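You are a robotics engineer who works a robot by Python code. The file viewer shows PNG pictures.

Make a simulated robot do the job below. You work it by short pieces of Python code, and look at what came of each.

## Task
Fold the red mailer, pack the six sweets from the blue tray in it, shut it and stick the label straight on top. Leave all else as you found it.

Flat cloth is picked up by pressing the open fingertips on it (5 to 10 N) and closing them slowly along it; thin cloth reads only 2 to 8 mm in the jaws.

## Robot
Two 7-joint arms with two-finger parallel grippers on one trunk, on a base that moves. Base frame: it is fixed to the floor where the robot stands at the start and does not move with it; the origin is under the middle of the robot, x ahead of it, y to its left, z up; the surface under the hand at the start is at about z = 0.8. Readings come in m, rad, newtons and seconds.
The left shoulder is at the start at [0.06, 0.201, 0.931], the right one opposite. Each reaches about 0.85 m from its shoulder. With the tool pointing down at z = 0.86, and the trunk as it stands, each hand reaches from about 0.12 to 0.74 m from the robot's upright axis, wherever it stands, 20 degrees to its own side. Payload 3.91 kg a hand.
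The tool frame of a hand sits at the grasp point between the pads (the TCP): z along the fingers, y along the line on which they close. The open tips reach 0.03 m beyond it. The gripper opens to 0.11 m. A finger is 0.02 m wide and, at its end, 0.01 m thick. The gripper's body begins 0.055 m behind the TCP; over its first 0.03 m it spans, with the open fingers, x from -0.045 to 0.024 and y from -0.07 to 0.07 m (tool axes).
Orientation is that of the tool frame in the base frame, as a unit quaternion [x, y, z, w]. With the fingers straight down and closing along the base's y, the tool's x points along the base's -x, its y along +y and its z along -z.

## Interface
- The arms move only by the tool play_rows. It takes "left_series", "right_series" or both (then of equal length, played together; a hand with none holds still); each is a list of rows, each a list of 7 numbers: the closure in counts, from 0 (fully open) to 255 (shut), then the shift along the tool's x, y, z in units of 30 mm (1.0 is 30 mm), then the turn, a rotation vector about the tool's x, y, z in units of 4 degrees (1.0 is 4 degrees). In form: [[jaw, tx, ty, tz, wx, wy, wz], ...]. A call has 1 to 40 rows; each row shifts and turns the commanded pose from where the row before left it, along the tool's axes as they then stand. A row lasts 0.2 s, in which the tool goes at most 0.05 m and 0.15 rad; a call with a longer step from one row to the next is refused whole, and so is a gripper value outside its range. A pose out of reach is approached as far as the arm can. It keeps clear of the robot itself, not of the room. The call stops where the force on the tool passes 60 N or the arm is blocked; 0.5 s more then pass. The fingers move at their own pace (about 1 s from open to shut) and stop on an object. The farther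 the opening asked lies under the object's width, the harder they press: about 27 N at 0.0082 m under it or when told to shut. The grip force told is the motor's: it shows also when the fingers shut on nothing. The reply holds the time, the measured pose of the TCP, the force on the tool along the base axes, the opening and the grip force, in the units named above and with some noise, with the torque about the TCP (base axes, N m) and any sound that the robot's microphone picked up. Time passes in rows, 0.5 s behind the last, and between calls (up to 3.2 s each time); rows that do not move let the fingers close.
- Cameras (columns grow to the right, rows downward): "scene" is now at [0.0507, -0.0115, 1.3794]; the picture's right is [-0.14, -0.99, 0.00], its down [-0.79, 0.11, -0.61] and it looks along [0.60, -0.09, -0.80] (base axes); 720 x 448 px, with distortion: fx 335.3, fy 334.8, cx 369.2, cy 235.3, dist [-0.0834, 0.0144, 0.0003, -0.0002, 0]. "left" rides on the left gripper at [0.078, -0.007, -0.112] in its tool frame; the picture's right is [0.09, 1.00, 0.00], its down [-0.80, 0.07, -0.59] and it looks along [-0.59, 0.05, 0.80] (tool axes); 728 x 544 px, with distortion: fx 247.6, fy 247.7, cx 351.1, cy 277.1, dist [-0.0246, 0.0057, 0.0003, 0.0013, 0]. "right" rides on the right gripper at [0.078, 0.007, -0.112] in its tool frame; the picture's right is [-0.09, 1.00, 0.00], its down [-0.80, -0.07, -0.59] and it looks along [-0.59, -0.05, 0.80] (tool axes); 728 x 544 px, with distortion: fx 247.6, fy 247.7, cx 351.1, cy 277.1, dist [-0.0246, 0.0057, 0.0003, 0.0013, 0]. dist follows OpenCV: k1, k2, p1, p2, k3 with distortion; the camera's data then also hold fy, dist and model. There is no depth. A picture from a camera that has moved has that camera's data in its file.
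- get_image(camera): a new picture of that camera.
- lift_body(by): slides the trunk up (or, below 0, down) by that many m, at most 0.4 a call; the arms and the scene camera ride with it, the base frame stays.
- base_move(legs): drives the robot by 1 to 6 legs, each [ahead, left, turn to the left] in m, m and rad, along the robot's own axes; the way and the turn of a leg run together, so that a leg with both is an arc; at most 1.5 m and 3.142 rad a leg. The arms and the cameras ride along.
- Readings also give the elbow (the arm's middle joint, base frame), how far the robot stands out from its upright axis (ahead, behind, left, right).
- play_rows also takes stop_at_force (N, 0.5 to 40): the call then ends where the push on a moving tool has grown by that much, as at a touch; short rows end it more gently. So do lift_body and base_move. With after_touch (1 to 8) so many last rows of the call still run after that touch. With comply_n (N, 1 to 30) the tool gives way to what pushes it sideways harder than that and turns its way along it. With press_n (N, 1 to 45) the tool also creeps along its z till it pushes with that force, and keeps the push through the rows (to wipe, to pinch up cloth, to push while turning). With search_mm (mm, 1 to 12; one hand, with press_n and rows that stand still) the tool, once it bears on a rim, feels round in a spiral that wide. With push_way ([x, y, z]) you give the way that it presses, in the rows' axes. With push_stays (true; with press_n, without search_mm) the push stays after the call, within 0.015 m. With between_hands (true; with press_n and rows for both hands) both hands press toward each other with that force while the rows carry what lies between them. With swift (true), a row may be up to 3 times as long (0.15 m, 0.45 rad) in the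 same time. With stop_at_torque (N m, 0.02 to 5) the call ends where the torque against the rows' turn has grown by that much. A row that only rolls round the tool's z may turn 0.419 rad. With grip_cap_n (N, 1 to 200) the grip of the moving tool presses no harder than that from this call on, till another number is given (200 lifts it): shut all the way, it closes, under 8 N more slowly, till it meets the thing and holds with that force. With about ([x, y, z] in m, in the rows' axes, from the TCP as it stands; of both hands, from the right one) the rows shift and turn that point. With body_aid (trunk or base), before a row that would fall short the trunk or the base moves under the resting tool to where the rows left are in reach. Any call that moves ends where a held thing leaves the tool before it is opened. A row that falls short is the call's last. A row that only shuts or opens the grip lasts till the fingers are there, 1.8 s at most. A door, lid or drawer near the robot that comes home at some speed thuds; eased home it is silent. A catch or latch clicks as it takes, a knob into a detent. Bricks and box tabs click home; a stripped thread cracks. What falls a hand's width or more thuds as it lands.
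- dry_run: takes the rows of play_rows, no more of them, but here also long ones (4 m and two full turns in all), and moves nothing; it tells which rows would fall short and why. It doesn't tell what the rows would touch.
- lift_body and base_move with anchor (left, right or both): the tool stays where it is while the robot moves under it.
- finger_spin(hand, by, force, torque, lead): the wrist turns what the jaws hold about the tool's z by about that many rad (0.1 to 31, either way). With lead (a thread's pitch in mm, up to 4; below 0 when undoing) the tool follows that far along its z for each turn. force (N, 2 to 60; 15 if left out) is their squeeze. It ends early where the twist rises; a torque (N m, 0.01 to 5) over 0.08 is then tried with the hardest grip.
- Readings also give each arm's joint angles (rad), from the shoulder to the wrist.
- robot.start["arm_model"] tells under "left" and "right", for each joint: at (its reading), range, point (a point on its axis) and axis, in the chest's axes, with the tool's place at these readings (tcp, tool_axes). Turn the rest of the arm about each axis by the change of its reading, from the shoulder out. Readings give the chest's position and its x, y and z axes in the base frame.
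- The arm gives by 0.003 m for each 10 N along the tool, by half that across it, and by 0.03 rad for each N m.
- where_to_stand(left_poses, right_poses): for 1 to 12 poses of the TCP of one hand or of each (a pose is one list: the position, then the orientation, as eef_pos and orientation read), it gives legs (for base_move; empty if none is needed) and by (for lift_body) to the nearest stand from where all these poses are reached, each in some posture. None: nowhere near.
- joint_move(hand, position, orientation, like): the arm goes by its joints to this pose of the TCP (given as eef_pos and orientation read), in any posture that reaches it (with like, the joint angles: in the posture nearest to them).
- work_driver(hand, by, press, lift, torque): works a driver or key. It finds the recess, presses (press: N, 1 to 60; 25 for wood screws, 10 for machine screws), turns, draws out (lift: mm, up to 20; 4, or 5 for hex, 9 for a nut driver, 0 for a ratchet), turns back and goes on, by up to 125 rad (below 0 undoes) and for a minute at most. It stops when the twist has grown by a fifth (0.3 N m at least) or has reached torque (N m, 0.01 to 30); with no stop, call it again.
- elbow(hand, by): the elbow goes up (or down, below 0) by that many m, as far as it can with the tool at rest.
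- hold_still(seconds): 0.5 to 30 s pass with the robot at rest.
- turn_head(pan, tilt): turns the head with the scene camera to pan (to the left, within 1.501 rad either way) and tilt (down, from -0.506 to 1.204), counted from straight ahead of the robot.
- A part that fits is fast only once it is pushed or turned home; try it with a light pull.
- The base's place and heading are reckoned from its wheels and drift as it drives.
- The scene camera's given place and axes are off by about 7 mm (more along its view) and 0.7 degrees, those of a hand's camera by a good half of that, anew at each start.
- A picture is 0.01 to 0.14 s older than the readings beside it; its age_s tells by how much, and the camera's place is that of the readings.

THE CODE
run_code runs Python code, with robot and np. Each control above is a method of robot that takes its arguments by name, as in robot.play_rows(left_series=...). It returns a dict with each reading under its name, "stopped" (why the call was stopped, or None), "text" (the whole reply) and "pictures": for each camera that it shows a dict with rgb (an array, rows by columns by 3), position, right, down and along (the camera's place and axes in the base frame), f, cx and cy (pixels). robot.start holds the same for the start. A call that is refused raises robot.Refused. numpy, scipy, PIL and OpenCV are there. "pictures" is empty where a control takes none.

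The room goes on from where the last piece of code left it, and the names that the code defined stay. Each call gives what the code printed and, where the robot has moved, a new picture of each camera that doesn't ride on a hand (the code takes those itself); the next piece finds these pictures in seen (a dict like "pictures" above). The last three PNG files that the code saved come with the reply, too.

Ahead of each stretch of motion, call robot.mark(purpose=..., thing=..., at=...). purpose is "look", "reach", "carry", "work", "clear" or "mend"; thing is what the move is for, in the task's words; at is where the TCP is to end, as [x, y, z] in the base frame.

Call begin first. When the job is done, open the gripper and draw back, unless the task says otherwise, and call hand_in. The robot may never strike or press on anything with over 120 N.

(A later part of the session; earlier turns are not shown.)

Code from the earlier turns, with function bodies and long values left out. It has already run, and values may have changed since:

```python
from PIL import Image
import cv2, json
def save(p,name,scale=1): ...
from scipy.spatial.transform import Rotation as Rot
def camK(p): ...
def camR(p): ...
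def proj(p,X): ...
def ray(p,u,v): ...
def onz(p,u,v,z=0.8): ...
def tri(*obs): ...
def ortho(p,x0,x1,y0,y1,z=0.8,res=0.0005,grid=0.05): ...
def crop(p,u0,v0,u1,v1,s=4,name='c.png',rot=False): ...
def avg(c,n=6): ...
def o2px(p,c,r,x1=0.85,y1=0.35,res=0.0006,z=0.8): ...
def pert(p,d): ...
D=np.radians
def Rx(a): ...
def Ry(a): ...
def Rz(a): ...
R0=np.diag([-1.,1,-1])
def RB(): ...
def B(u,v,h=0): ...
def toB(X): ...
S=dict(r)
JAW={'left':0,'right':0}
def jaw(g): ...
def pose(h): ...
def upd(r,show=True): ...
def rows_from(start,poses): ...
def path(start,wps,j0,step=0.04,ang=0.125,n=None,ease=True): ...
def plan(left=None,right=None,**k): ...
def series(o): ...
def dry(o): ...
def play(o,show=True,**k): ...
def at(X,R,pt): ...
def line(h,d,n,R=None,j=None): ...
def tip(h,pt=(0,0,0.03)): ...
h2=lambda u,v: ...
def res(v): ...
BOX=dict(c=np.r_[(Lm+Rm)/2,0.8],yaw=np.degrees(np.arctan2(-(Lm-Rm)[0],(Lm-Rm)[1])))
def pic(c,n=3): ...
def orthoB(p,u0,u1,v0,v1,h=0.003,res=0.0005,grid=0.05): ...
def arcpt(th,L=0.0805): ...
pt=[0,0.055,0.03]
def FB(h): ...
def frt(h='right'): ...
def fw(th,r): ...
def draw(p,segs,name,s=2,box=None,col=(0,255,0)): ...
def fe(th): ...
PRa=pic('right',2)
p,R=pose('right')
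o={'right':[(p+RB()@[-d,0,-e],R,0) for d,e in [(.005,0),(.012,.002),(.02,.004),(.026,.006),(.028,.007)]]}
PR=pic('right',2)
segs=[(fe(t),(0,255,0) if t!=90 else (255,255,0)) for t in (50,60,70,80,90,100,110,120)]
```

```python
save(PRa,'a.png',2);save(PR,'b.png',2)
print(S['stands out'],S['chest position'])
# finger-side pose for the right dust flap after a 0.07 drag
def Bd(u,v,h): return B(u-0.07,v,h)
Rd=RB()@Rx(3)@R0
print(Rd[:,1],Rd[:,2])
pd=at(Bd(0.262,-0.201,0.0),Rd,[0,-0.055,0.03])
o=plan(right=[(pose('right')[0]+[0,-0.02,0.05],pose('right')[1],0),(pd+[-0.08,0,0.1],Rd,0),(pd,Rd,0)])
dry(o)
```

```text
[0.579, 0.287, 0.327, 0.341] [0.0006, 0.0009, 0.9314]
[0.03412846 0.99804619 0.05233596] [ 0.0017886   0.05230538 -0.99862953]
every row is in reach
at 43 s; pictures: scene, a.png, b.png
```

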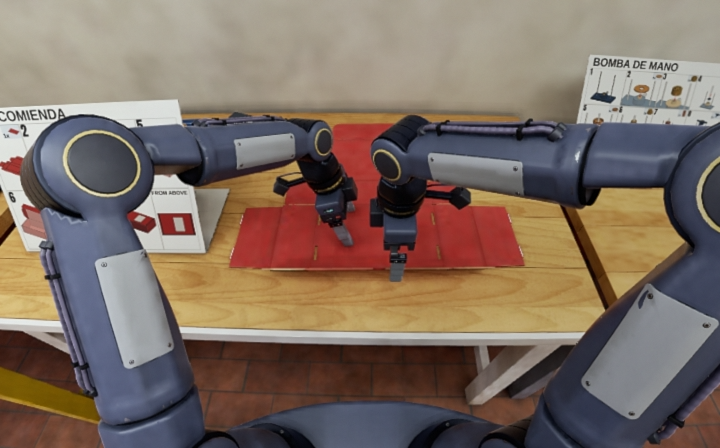

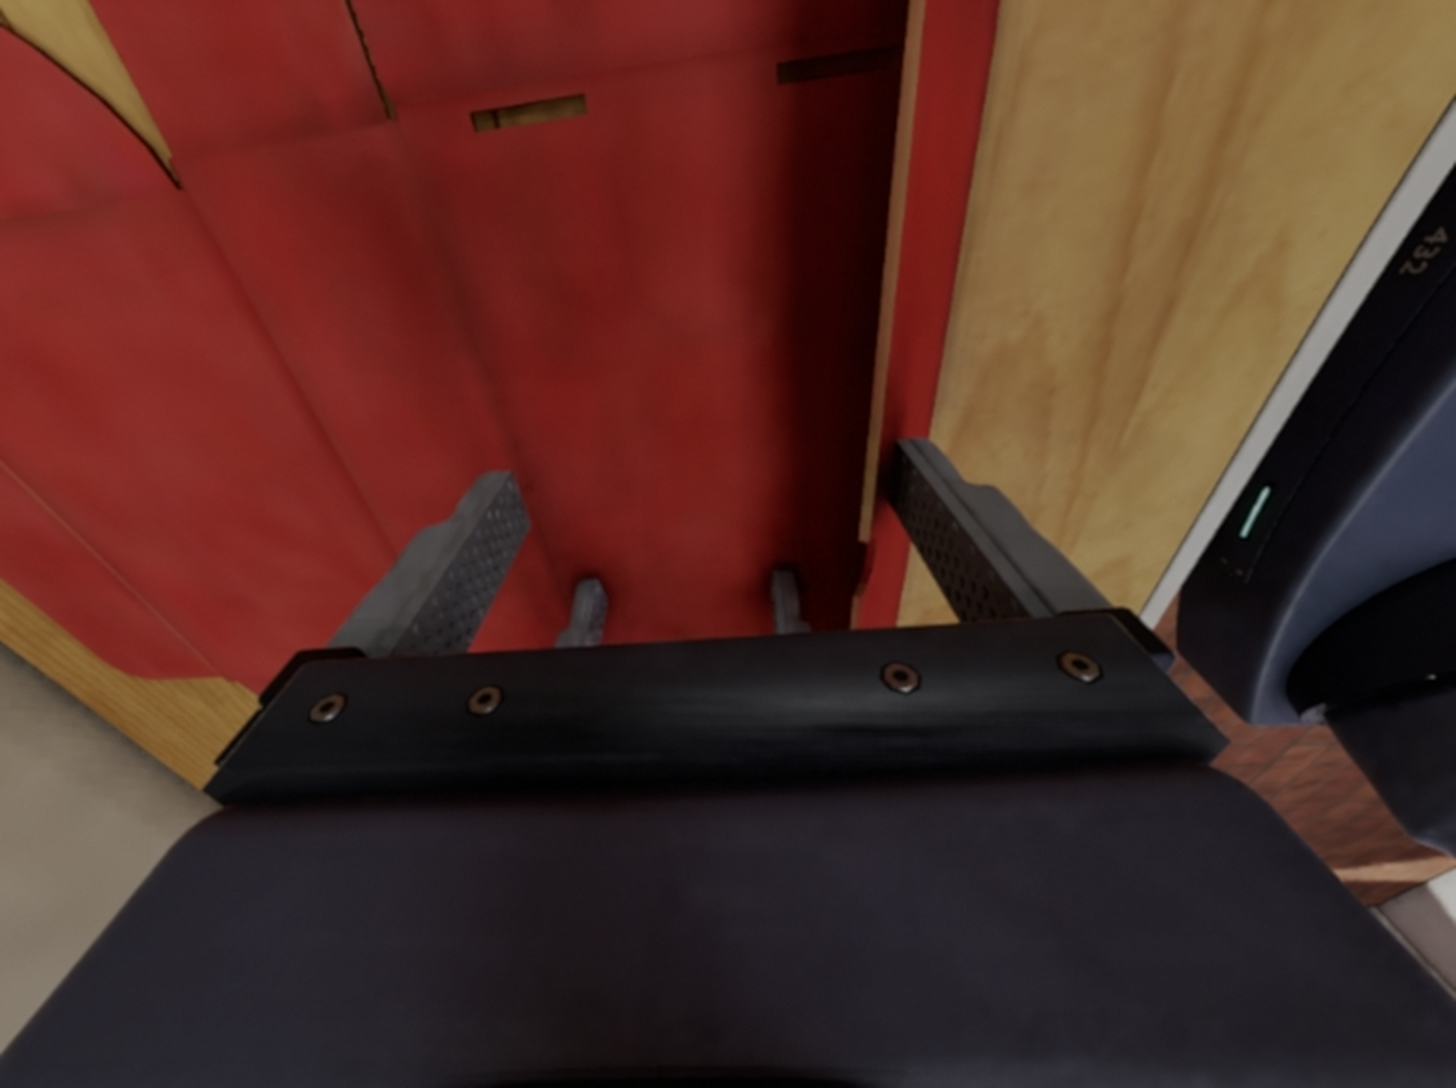

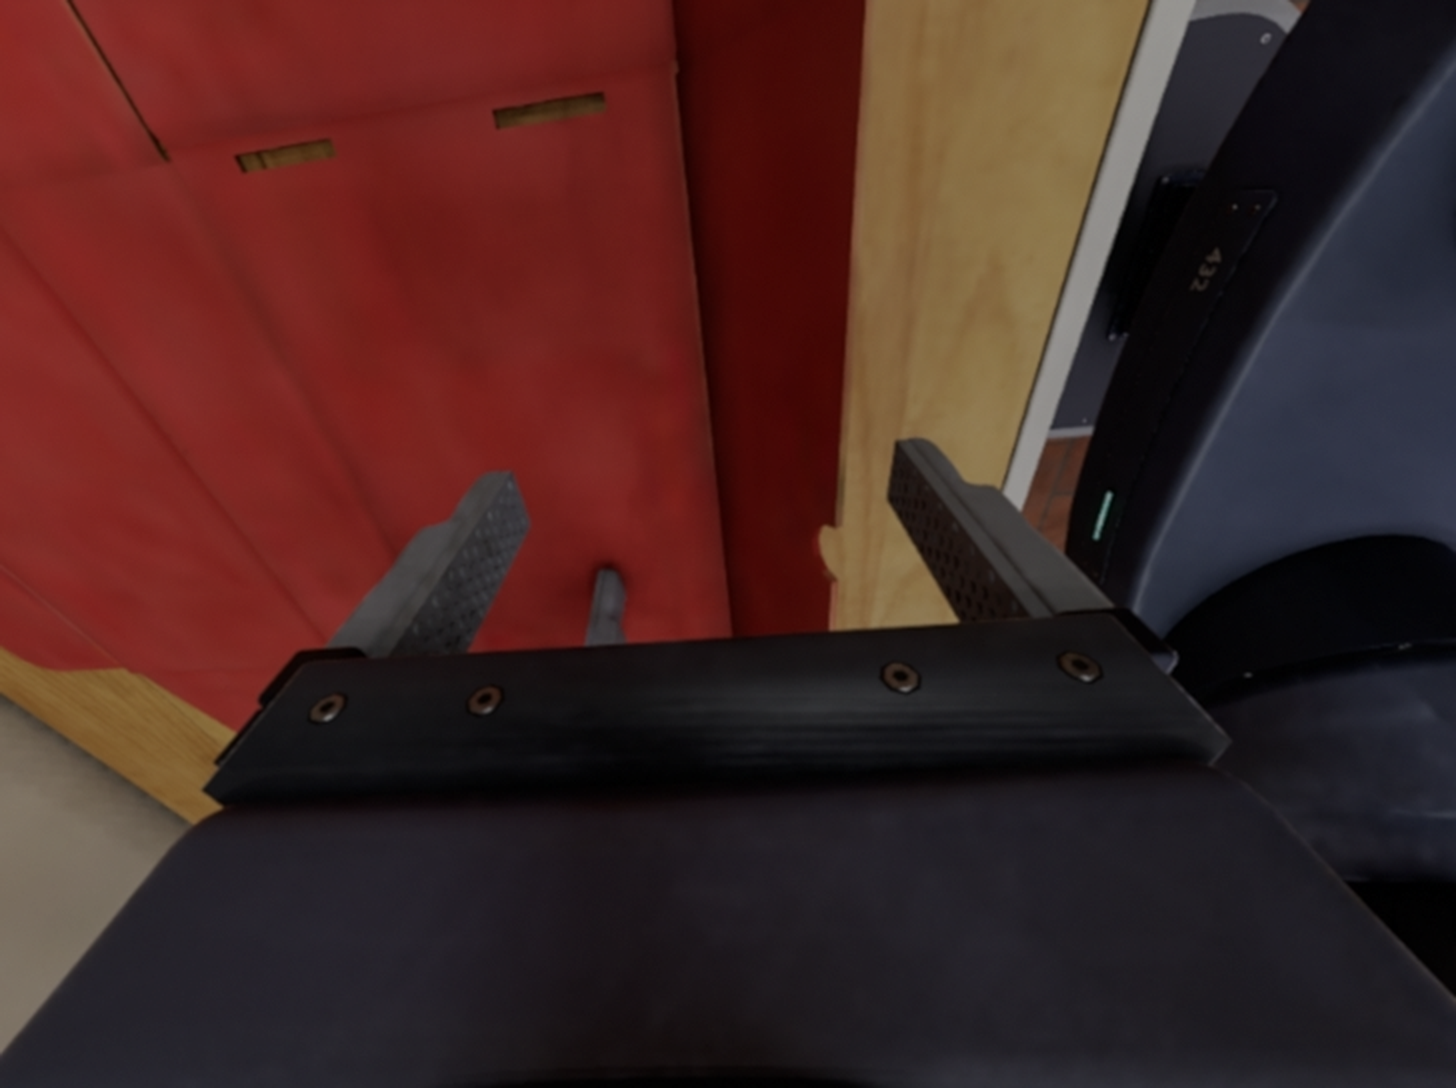

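```python
print(tri((PRa,*h2(1267,488)),(PR,*h2(1110,492))),tri((PRa,*h2(1424,250)),(PR,*h2(1205,270))))
HU=0.086
def lidpose(th,beta,Bf=B,r=0.16,d=0.052,thl=None,gam=0):
    """right hand pinching the right dust flap; th back wall angle, thl lid angle, beta flap angle"""
    thl=th if thl is None else thl
    hinge=np.array([HU+0.0805*np.cos(D(th)),0,0.002+0.0805*np.sin(D(th))])
    RLid=Ry(-thl)
    X=hinge+RLid@np.array([r-0.0805,-0.122-d*np.cos(D(beta)),d*np.sin(D(beta))])
    R=RB()@RLid@Rx(90-beta)@Ry(gam)@R0
    return Bf(*X),R
sw=[(0,40),(20,40),(45,35),(70,25),(95,10),(120,-5),(145,-20),(165,-30)]
ps=[(pose('right')[0]+[0,-0.02,0.05],pose('right')[1],0),(pd+[-0.08,0,0.1],Rd,0),(pd,Rd,0)]
for t,b in sw:
    p,R=lidpose(t,b,Bd); ps.append((p,R,0)); print(t,p.round(3),R[:,2].round(2),R[:,0].round(2),(p-0.205*R[:,2]).round(3),np.linalg.norm(p-0.205*R[:,2]-[0.06,-0.201,0.931]).round(3))
dry({'right':ps})
```

```text
(array([0.17981088, 0.04110989, 0.72584419]), [array([-0. ,  0.2]), array([ 0. , -0.2])]) (array([ 0.17647122, -0.07979047,  0.72539264]), [array([-0.5,  1.1]), array([ 0.3, -1. ])])
0 [ 0.666 -0.205  0.835] [ 0.03  0.77 -0.64] [-1.    0.03  0.  ] [ 0.66  -0.362  0.967] 0.623
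20 [ 0.645 -0.205  0.888] [ 0.25  0.76 -0.6 ] [-0.94  0.03 -0.34] [ 0.594 -0.36   1.012] 0.563
45 [ 0.598 -0.206  0.936] [ 0.43  0.8  -0.41] [-0.71  0.02 -0.71] [ 0.509 -0.371  1.019] 0.488
70 [ 0.539 -0.208  0.96 ] [ 0.43  0.89 -0.14] [-0.34  0.01 -0.94] [ 0.452 -0.391  0.989] 0.439
95 [ 0.482 -0.21   0.961] [0.21 0.98 0.02] [ 0.09 -0.   -1.  ] [ 0.44  -0.411  0.958] 0.435
120 [ 0.429 -0.209  0.943] [-0.04  1.   -0.04] [ 0.5  -0.02 -0.87] [ 0.438 -0.414  0.952] 0.434
145 [ 0.385 -0.205  0.908] [-0.16  0.95 -0.28] [ 0.82 -0.03 -0.57] [ 0.418 -0.399  0.966] 0.411
165 [ 0.358 -0.2    0.869] [-0.1   0.87 -0.48] [ 0.97 -0.03 -0.26] [ 0.378 -0.378  0.968] 0.366
every row is in reach
at 43 s; pictures: scene
```

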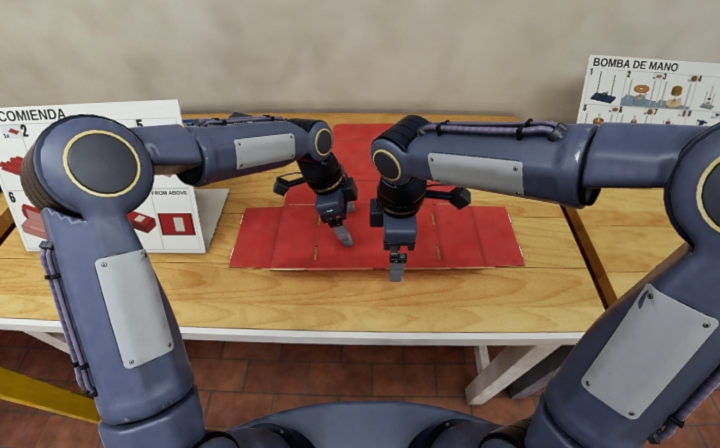

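```python
p,R=pose('right')
ph=pd+[0,0,0.03]
robot.mark(purpose='reach',thing='right side flap of the mailer lid',at=list(ph))
Rm=RB()@Rz(60)@R0
o=plan(right=[(p+[0,-0.015,0.035],R,0),(B(-0.03,-0.11,0.135),Rm,0),(ph+[-0.04,0,0.03],Rd,0),(ph,Rd,0)])
play(o,show=False)
robot.mark(purpose='work',thing='draw the mailer blank nearer',at=list(pose('left')[0]+RB()@[-0.07,0,0]))
p,R=pose('left')
o=plan(left=[(p+RB()@[-0.07,0,0],R,JAW['left'])],step=0.012)
play(o,press_n=12,push_way=list(R.T@[0,0,-1.]))
PL=pic('left',2);PR=pic('right',2);PS=pic('scene',2)
Image.fromarray(orthoB(PL,-0.25,0.2,-0.08,0.22,res=0.0004,grid=0.02)).save('o2.png')
Image.fromarray(orthoB(PR,0.0,0.35,-0.35,0.0,res=0.0004,grid=0.02)).save('o.png')
```

```text
t 49.0 stopped: None
  left p [0.4519 0.0312 0.8346] box [-0.0456  0.0672  0.0346] z [ 0.002 -0.266 -0.964] y [1.    0.002 0.002] F [4.3, 0.2, 12.3] T [0.0, 0.12, 0.15] gap 0.0843 0.1
  right p [ 0.6833 -0.1918  0.8643] box [ 0.1933 -0.1477  0.0643] z [-0.003  0.054 -0.999] y [-0.     0.999  0.054] F [-0.1, 0.1, -0.5] T [-0.03, -0.01, 0.02] gap 0.1099 0.0
  >> left joints allow a turn about the tool's z of: [2.618, -5.061]
at 49 s; pictures: scene, o2.png, o.png
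```

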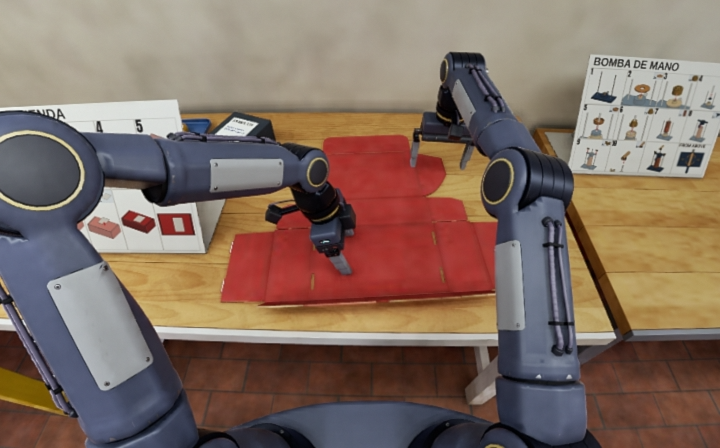

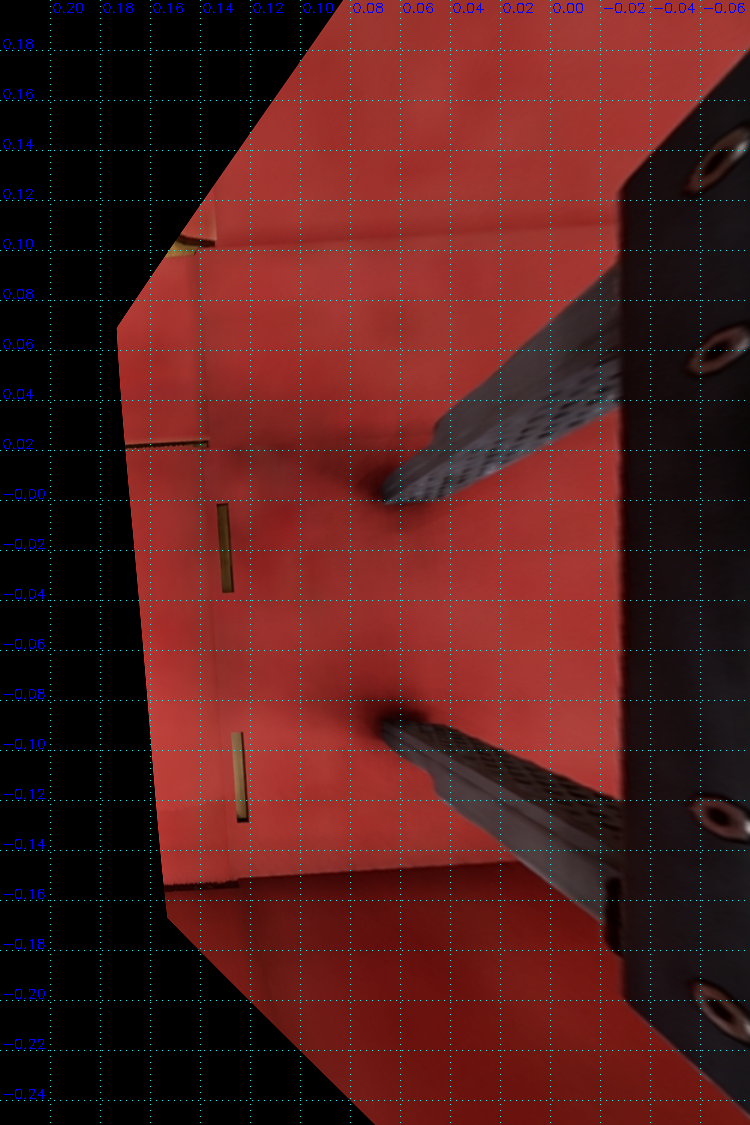

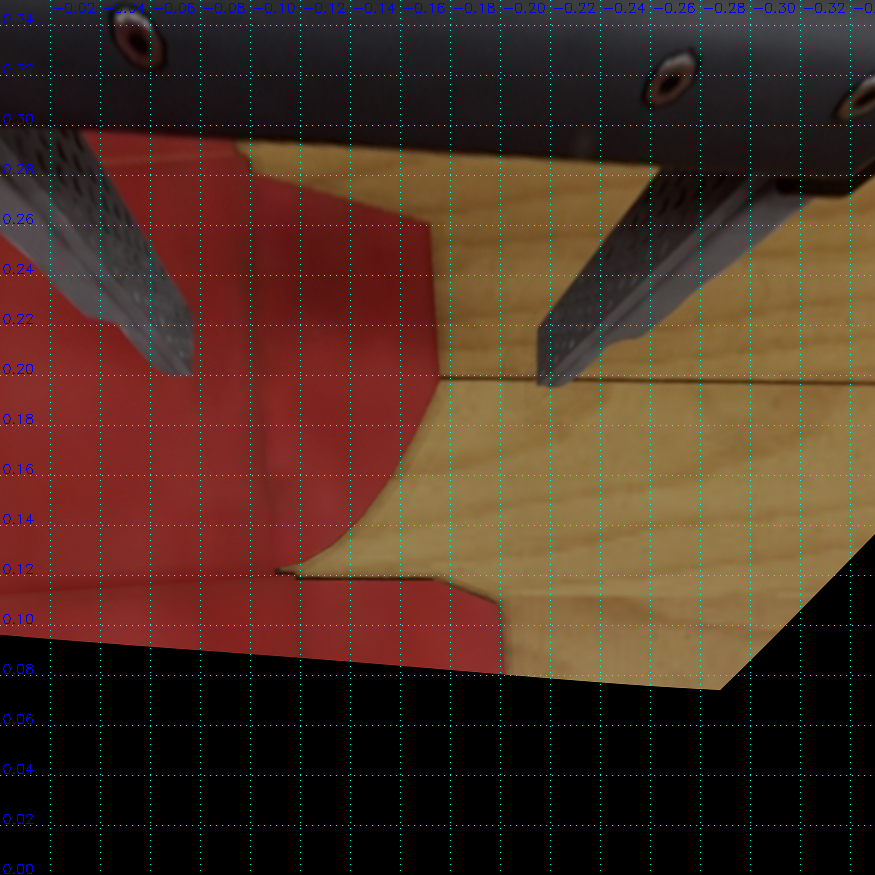

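```python
def shiftbox(du,dv,dyaw):
    BOX['c']=B(du,dv,0); BOX['yaw']+=dyaw; print(BOX)
shiftbox(-0.056,0.0003,3.7)
Rd=RB()@Rx(3)@R0; ptR=[0,-0.055,0.03]
pd=at(B(0.257,-0.198,0.005),Rd,ptR)
RL2=RB()@Rx(-12)@Ry(-25)@Rz(-60)@R0
pl=at(B(0.24,0.035,0.014),RL2,[0,0,0.03])
p,R=pose('left')
o=plan(left=[(p+[0.005,0,0.022],R,JAW['left']),(0.5*(p+pl)+[0,0,0.035],RB()@Rx(-13)@Ry(-12)@Rz(-75)@R0,180),(pl,RL2,250)],right=[(pd+[0,0,0.012],Rd,0),(pd,Rd,0)])
print(RL2[:,2],pl,pd); dry(o)
```

```text
{'c': array([ 0.43925219, -0.03531843,  0.8       ]), 'yaw': np.float64(1.7415183195891362)}
[ 0.42814961 -0.17550135 -0.88650279] [0.66523318 0.01222418 0.84059508] [ 0.70052934 -0.1720867   0.83783736]
every row is in reach
at 49 s; pictures: scene
```

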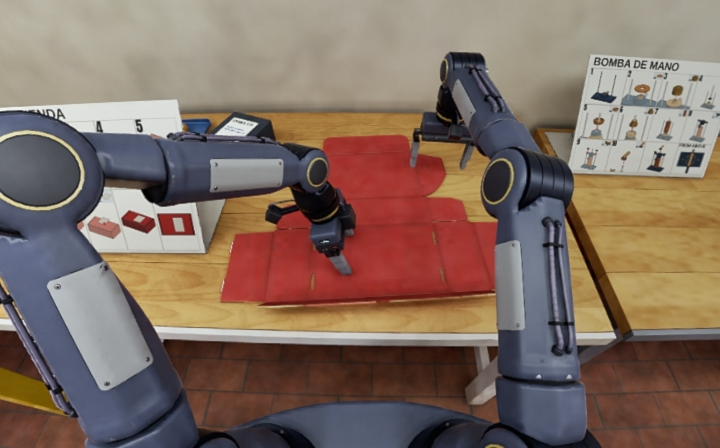

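```python
def cmdpose(h):
    p,R=pose(h); F=np.array(S[h+'_contact_force']); T=np.array(S[h+'_wrist_torque'])
    if np.linalg.norm(F)<3: return p,R
    return p-R@(np.array([.00015,.00015,.0003])*(R.T@F)), Rot.from_rotvec(-0.03*T).as_matrix()@R
def play(o,show=True,ab=False,**k):
    se={h+'_series':rows_from(cmdpose(h) if ab else pose(h),o[h]) for h in o}; n=len(next(iter(se.values())))
    for i in range(0,n,40):
        r=robot.play_rows(**{a:b[i:i+40] for a,b in se.items()},**k)
        if r.get('stopped'): break
    for h in o: JAW[h]=o[h][-1][2]
    upd(r,show)
    if not show:
        for l in r['text'].split('\n'):
            if not l.startswith(('t:','left_','right_','trunk travel','robot x','stands out','chest','head pan','left joints','right joints')): print('  >>',l)
    return r
def hold(h,n,rows=3,d=0.0):
    p,R=pose(h)
    play({h:line(h,[0,0,-d],rows)},show=False,press_n=n,push_stays=True,push_way=list(R.T@[0,0,-1.]))
    print('hold',h,tip(h).round(4),FB(h).round(1))
robot.mark(purpose='reach',thing='mailer lid (left hand) and its right side flap (right hand)',at=list(pd))
play(o,ab=True)
print(tip('left'),tip('right',ptR))
robot.mark(purpose='work',thing='hold the mailer lid down',at=list(pose('left')[0]-[0,0,0.005]))
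hold('left',20,5,0.003)
robot.mark(purpose='reach',thing='edge of the right side flap of the lid',at=list(pose('right')[0]-[0,0,0.005]))
h0=tip('right',ptR)[2]
p,R=pose('right')
o={'right':[(p-[0,0,d],R,0) for d in [h0-0.003,h0-0.002]+list(h0-0.002+0.0006*np.arange(1,9))]}
play(o,stop_at_force=2.5,show=False); print(tip('right',ptR),tip('right',[0,0.055,0.03]))
PR=pic('right',2); crop(PR,200,170,400,310,6,'c.png')
```

```text
t 52.9 stopped: None
  left p [0.6633 0.0136 0.8375] box [0.2254 0.0421 0.0375] z [ 0.414 -0.181 -0.892] y [0.787 0.564 0.251] F [-0.4, -0.5, -0.4] T [0.0, -0.01, 0.03] gap 0.0019 0.0
  right p [ 0.7009 -0.1716  0.8372] box [ 0.2574 -0.1442  0.0372] z [ 0.001  0.054 -0.999] y [-0.002  0.999  0.054] F [0.9, -0.3, -0.1] T [-0.02, -0.04, -0.02] gap 0.1099 0.0
  >> left joints allow a turn about the tool's z of: [2.793, -4.189]
  >> right joints allow a turn about the tool's z of: [2.967, -2.967]
[0.2378595  0.03666017 0.01074028] [ 0.25749785 -0.19747164  0.00427662]
hold left [0.2371 0.0367 0.0071] [-5.1  1.3 21.5]
  >> stopped in row 8 (right hand): the force on the tool changed by as much as was asked; the commanded pose now lies on the row's line, as far along as the tool got
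[ 0.25560821 -0.19770511  0.00087394] [ 0.25498617 -0.08786735  0.00681362]
at 56 s; pictures: scene, c.png
```

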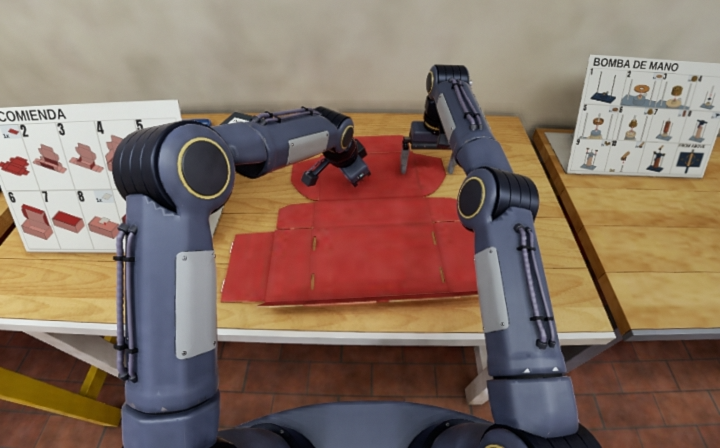

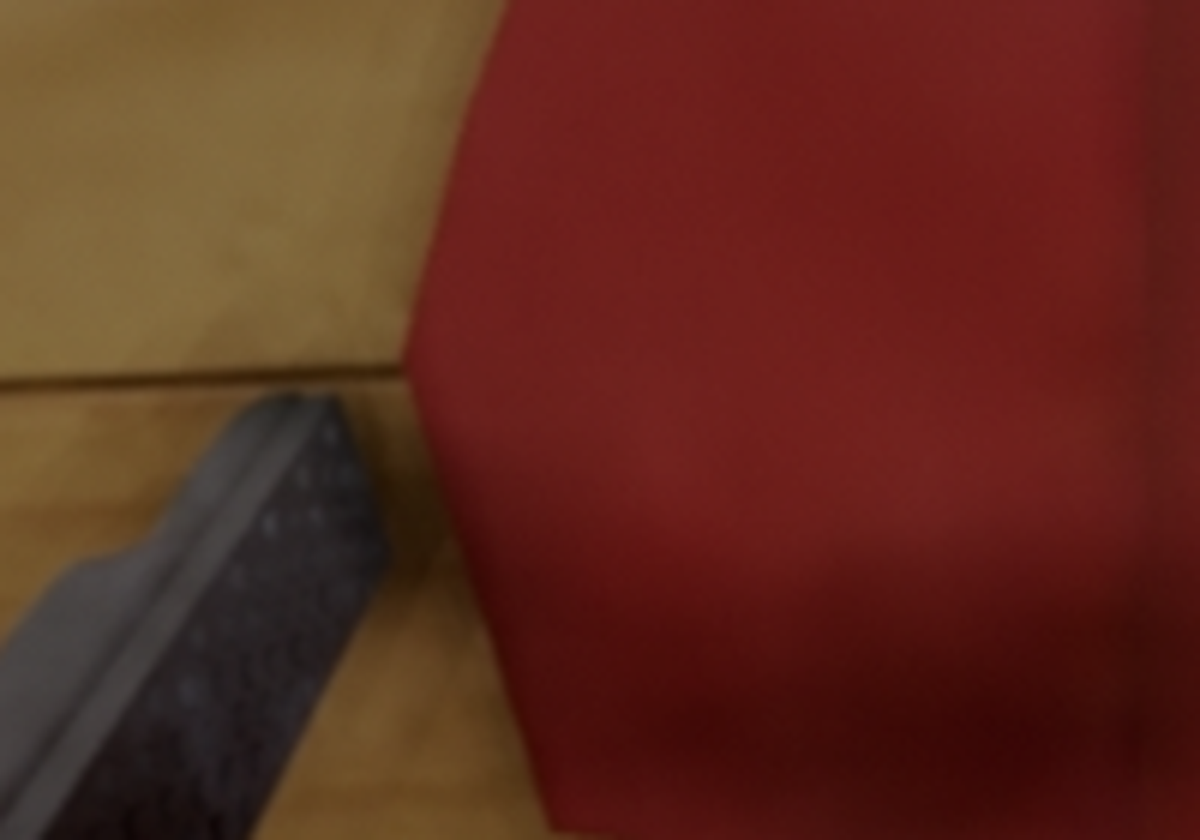

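```python
def flift(h,pt,n,L,gapd,stages,Ft=11,verbose=True):
    """friction-lift: n = horizontal unit vector (box axes) toward the crease"""
    n=np.array(n,float); N=RB()@n; Z=np.array([0,0,1.])
    p,R=pose(h); way=N*np.cos(D(8))-Z*np.sin(D(8))
    dz=-max(tip(h,pt)[2],0)-0.0004
    q=p+N*gapd+Z*dz
    play({h:[(p+N*gapd*.55+Z*dz*.7,R,JAW[h])]+[(q,R,JAW[h])]*4},press_n=Ft,push_way=list(R.T@way),show=False)
    t0=tip(h,pt); Hc=t0+n*L; Hc[2]=0.0005
    def st():
        t=tip(h,pt)-Hc; a=np.arctan2(t[2],-t@n); f=FB(h); fn=f@n
        return np.degrees(a),-(fn*np.cos(a)-f[2]*np.sin(a)),-(fn*np.sin(a)+f[2]*np.cos(a)),np.hypot(t[2],t@n)
    print('seat',t0.round(4),FB(h).round(1))
    if st()[1]<Ft*0.5: return st,False
    ap=lambda t:N*L*(1-np.cos(D(t)))+Z*L*np.sin(D(t))
    for tgt,m in stages:
        p,R=pose(h); th,Fr,_,_=st()
        corr=np.clip((Ft+1.5-Fr)*0.00016,-0.001,0.0013)*(N*np.cos(D(th))-Z*np.sin(D(th)))
        play({h:[(p+ap(t)-ap(th)+corr,R,JAW[h]) for t in np.linspace(th,tgt,m+1)[1:]]},show=False)
        print(tgt,tip(h,pt).round(4),np.round(st(),3))
        if st()[1]<3: return st,False
    return st,True
robot.mark(purpose='work',thing='raise the right side flap of the lid',at=list(B(0.256,-0.108,0.09)))
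st,ok=flift('right',ptR,[0,1,0],0.070,0.0055,[(8,4),(24,5),(40,4),(54,4)])
print(ok)
PR=pic('right',2); save(PR,'r.png',2)
```

```text
seat [ 0.2538 -0.1893  0.0003] [ -0.6 -10.3   3.2]
8 [ 0.2568 -0.1894  0.0086] [ 6.607 10.7    1.34   0.071]
24 [ 0.254  -0.1766  0.027 ] [24.805  0.115 -0.277  0.063]
False
at 60 s; pictures: scene, r.png
```

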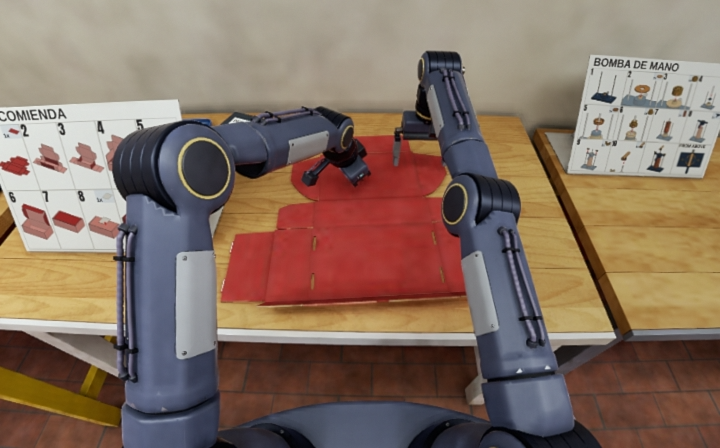

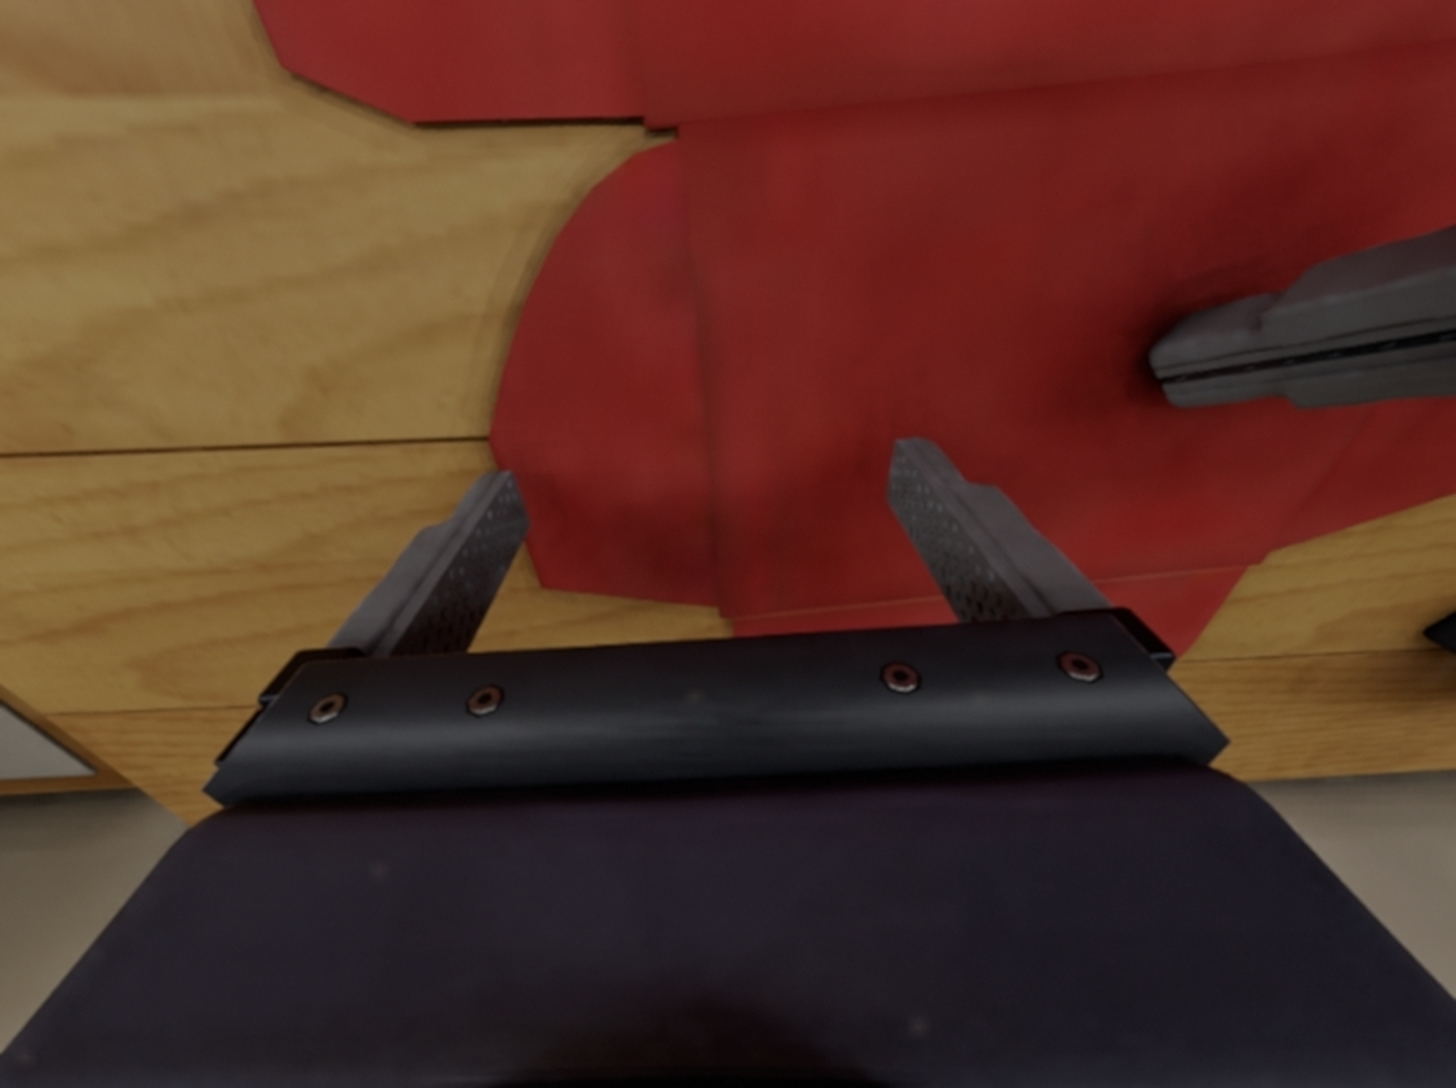

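```python
PL=pic('left',2);PR=pic('right',2)
def df(b,side=-1,th=0,thl=None,L=0.070):
    thl=th if thl is None else thl
    hinge=np.array([HU+0.0805*np.cos(D(th)),0,0.002+0.0805*np.sin(D(th))])
    pts=[(0.004,0),(0.078,L),(0.139,L),(0.164,0)]
    return [B(*(hinge+Ry(-thl)@np.array([a,side*(0.122+d*np.cos(D(b))),0.001+d*np.sin(D(b))]))) for a,d in pts]
draw(PR,[(df(b),c) for b,c in [(0,(0,255,0)),(10,(255,255,0)),(20,(0,255,255))]],'a.png',4,(180,30,420,330))
draw(PL,[(df(b),c) for b,c in [(0,(0,255,0)),(10,(255,255,0)),(20,(0,255,255))]],'b.png',2)
print(S['right_joint angles'],pose('right')[1].round(3))
```

```text
[-0.131, 1.386, -0.007, 0.021, -0.295, 1.763, 0.042] [[-0.999 -0.036  0.001]
 [-0.036  0.998  0.052]
 [-0.003  0.052 -0.999]]
at 60 s; pictures: a.png, b.png
```

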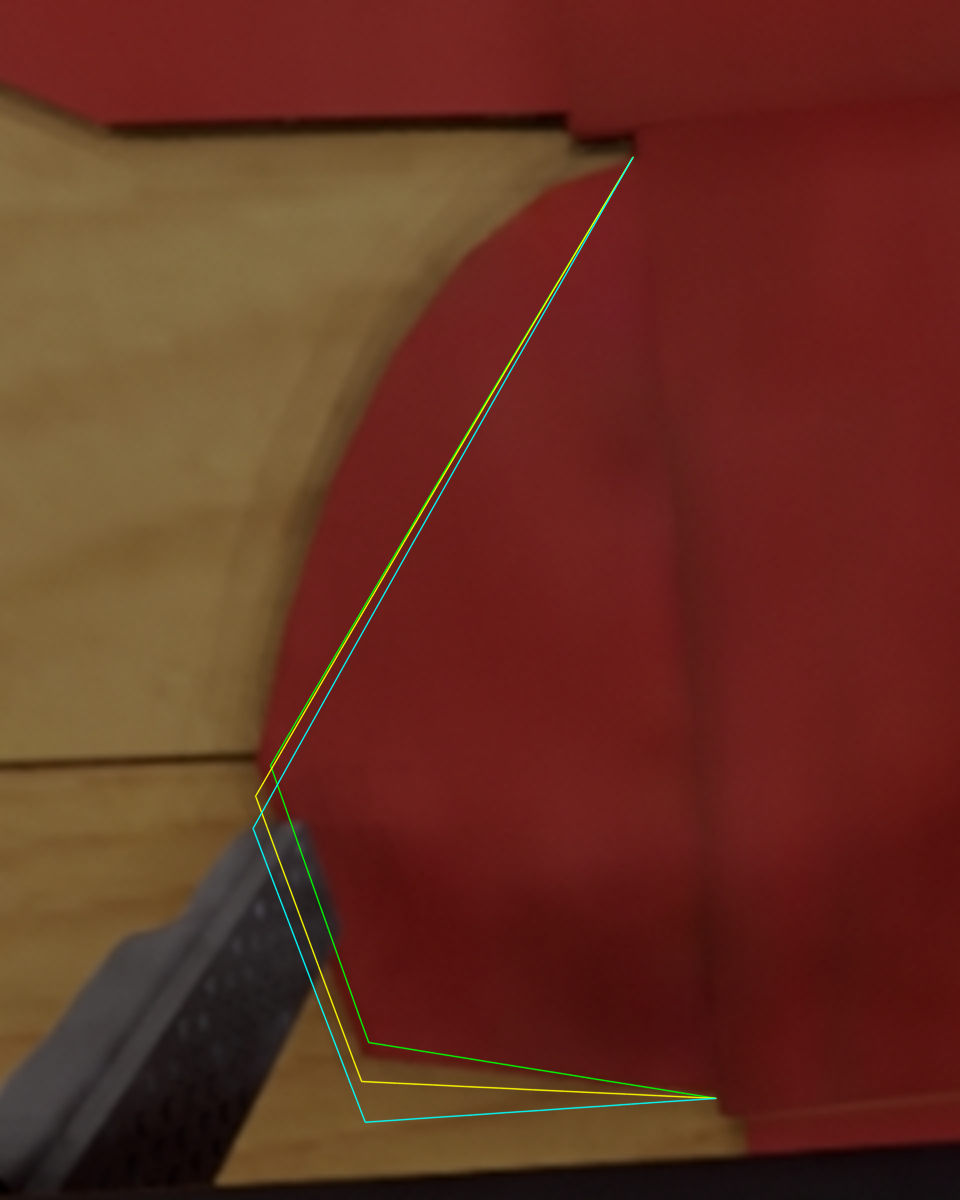

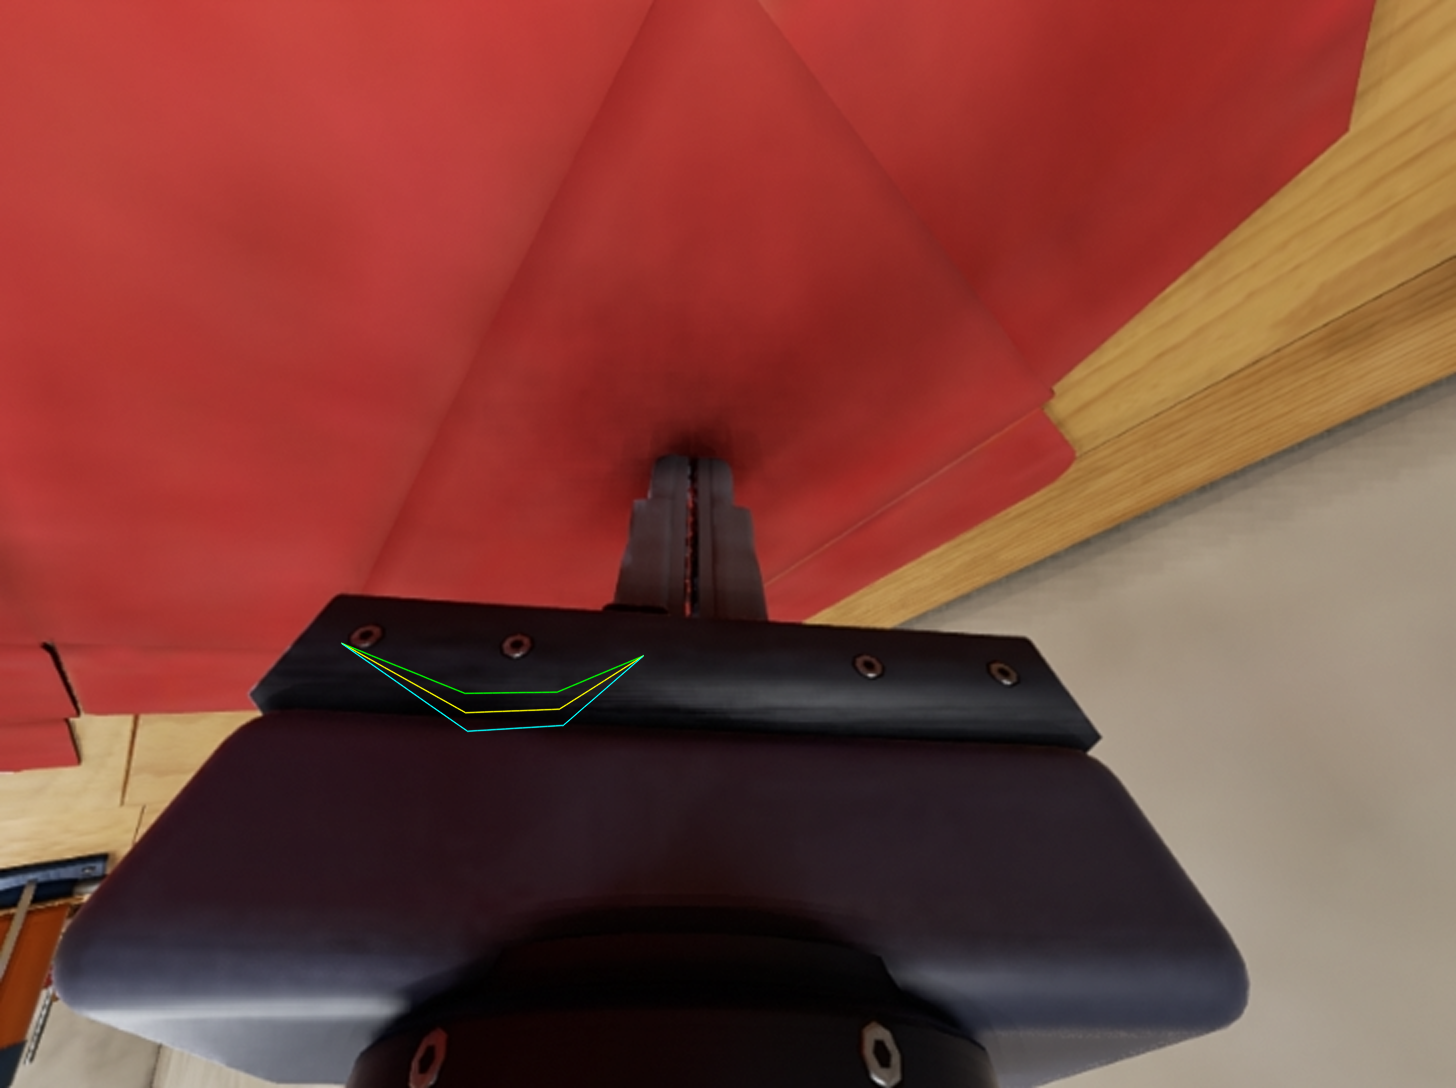

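```python
robot.mark(purpose='mend',thing='right side flap of the lid (arm at the end of its reach)',at=list(pose('right')[0]))
r=upd(robot.base_move(legs=[[0.042,0,0]],anchor='both'))
print(S['robot x, y, heading'],S['right_joint angles'],S['left_joint angles'],S['chest position'])
PR=pic('right',2)
Image.fromarray(orthoB(PR,0.12,0.36,-0.26,0.0,res=0.0003,grid=0.02)).save('o.png')
```

```text
t 60.6 stopped: None
  left p [0.6636 0.0131 0.8345] box [0.2257 0.0416 0.0345] z [ 0.427 -0.187 -0.885] y [0.783 0.565 0.259] F [-4.0, 1.8, 20.1] T [0.04, 0.03, 0.03] gap 0.0013 0.0
  right p [ 0.6964 -0.1512  0.8603] box [ 0.2535 -0.1236  0.0603] z [ 0.003  0.056 -0.998] y [-0.004  0.998  0.056] F [0.3, 0.5, 0.5] T [0.04, 0.0, 0.05] gap 0.1099 0.0
  >> cut short: leg 1
[-0.0003, -0.0023, -0.004] [-0.129, 1.384, -0.005, 0.021, -0.293, 1.763, 0.044] [-0.33, 0.96, -0.01, 1.173, -0.44, 0.667, -0.424] [0.0014, -0.0003, 0.9302]
at 61 s; pictures: scene, o.png
```

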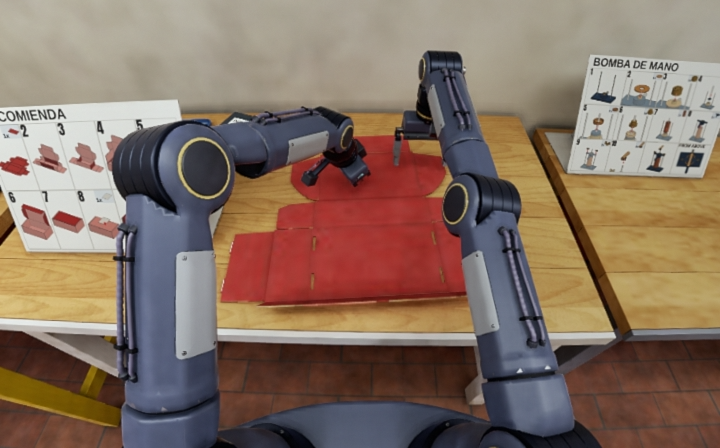

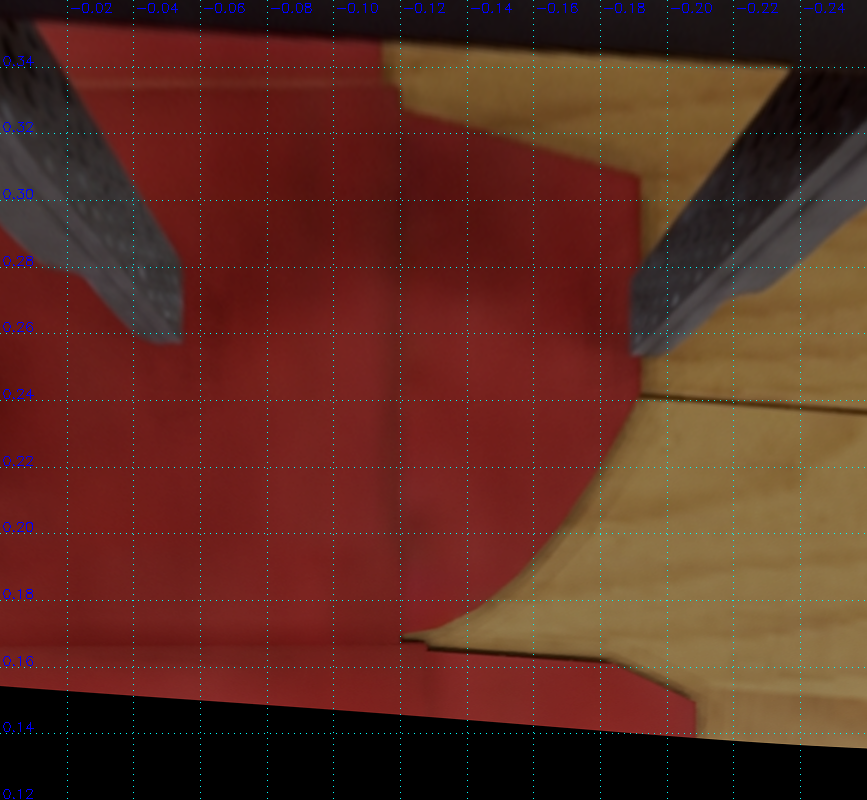

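```python
r=upd(robot.base_move(legs=[[0.042,0,0]],anchor='left'))
print(S['robot x, y, heading'],S['right_joint angles'],S['left_joint angles'],S['chest position'])
PR=pic('right',2)
Image.fromarray(orthoB(PR,0.14,0.40,-0.26,0.0,res=0.0003,grid=0.02)).save('o.png')
```

```text
t 62.2 stopped: None
  left p [0.664  0.013  0.8345] box [0.2261 0.0415 0.0345] z [ 0.428 -0.182 -0.885] y [0.782 0.566 0.262] F [-3.5, 4.5, 19.7] T [0.07, 0.05, 0.03] gap 0.0012 0.1
  right p [ 0.738  -0.1509  0.8617] box [ 0.2951 -0.1246  0.0617] z [ 0.003  0.054 -0.999] y [-0.004  0.999  0.054] F [0.4, 0.8, 0.3] T [-0.06, 0.01, -0.02] gap 0.1099 0.1
[0.0452, 0.0013, -0.001] [-0.131, 1.384, -0.005, 0.021, -0.293, 1.765, 0.044] [-0.386, 0.86, -0.056, 1.377, -0.464, 0.574, -0.342] [0.0434, 0.0001, 0.9305]
at 62 s; pictures: scene, o.png
```

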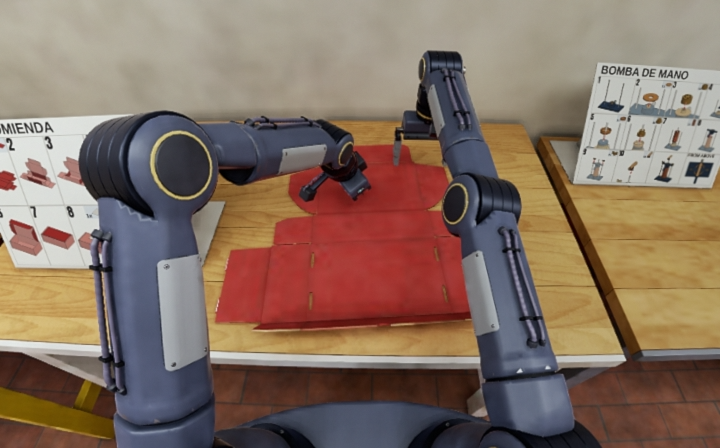

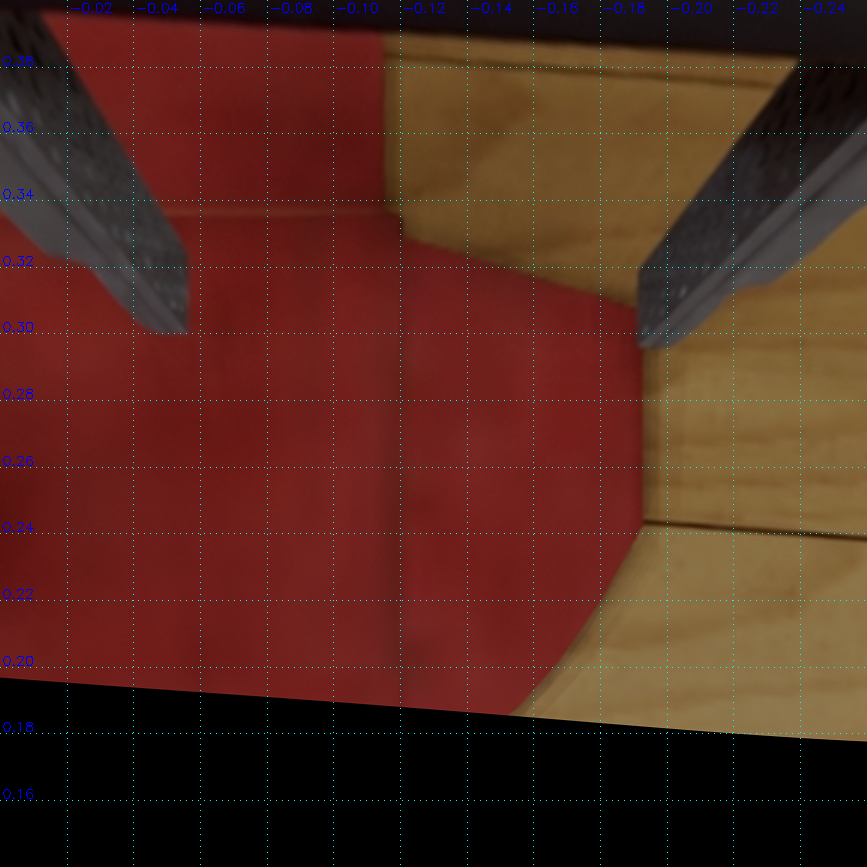

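```python
shiftbox(0.001,0.0015,0)
def totable(h,pt):
    h0=tip(h,pt)[2]; p,R=pose(h)
    ds=([h0-0.0025] if h0>0.003 else [])+list(max(h0-0.0025,0)+0.0007*np.arange(1,9))
    play({h:[(p-[0,0,d],R,JAW[h]) for d in ds]},stop_at_force=2.5,show=False); print('table',tip(h,pt).round(4))
Rd=RB()@Rx(3.5)@R0
pd=at(B(0.26,-0.199,0.004),Rd,ptR)
o=plan(right=[(pd+[0.004,0,0.012],Rd,0),(pd,Rd,0)],step=0.02)
play(o,show=False); print(tip('right',ptR).round(4),S['right_joint angles'])
totable('right',ptR)
g=-0.1945-tip('right',ptR)[1]; print(g)
robot.mark(purpose='work',thing='raise the right side flap of the lid',at=list(B(0.26,-0.11,0.09)))
st,ok=flift('right',ptR,[0,1,0],0.073,g,[(6,3),(13,3),(22,4),(37,4),(54,4)],Ft=12)
print(ok,FB('left'))
PR=pic('right',2); save(PR,'r.png',2)
```

```text
{'c': array([ 0.44020615, -0.03378873,  0.8       ]), 'yaw': np.float64(1.7415183195891362)}
[ 0.2626 -0.1995  0.003 ] [-0.087, 1.084, 0.002, 0.675, -0.291, 1.414, 0.106]
  >> stopped in row 8 (right hand): the force on the tool changed by as much as was asked; the commanded pose now lies on the row's line, as far along as the tool got
table [ 0.2623 -0.1997  0.0008]
0.005244828043116295
seat [ 0.2609 -0.1906  0.0007] [ 0.3 -9.7  4.6]
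6 [ 0.2625 -0.1899  0.0053] [ 3.809 11.596 -0.631  0.072]
13 [ 0.2626 -0.1865  0.0172] [13.63   9.705  2.045  0.071]
22 [ 0.2619 -0.1831  0.0287] [23.307  9.482  1.254  0.071]
37 [ 0.2624 -0.1729  0.0442] [38.334  7.822  2.233  0.07 ]
54 [ 0.2618 -0.1549  0.056 ] [56.093  2.194  1.292  0.067]
False [-3.09823311  3.39572549 20.2       ]
at 73 s; pictures: scene, r.png
```

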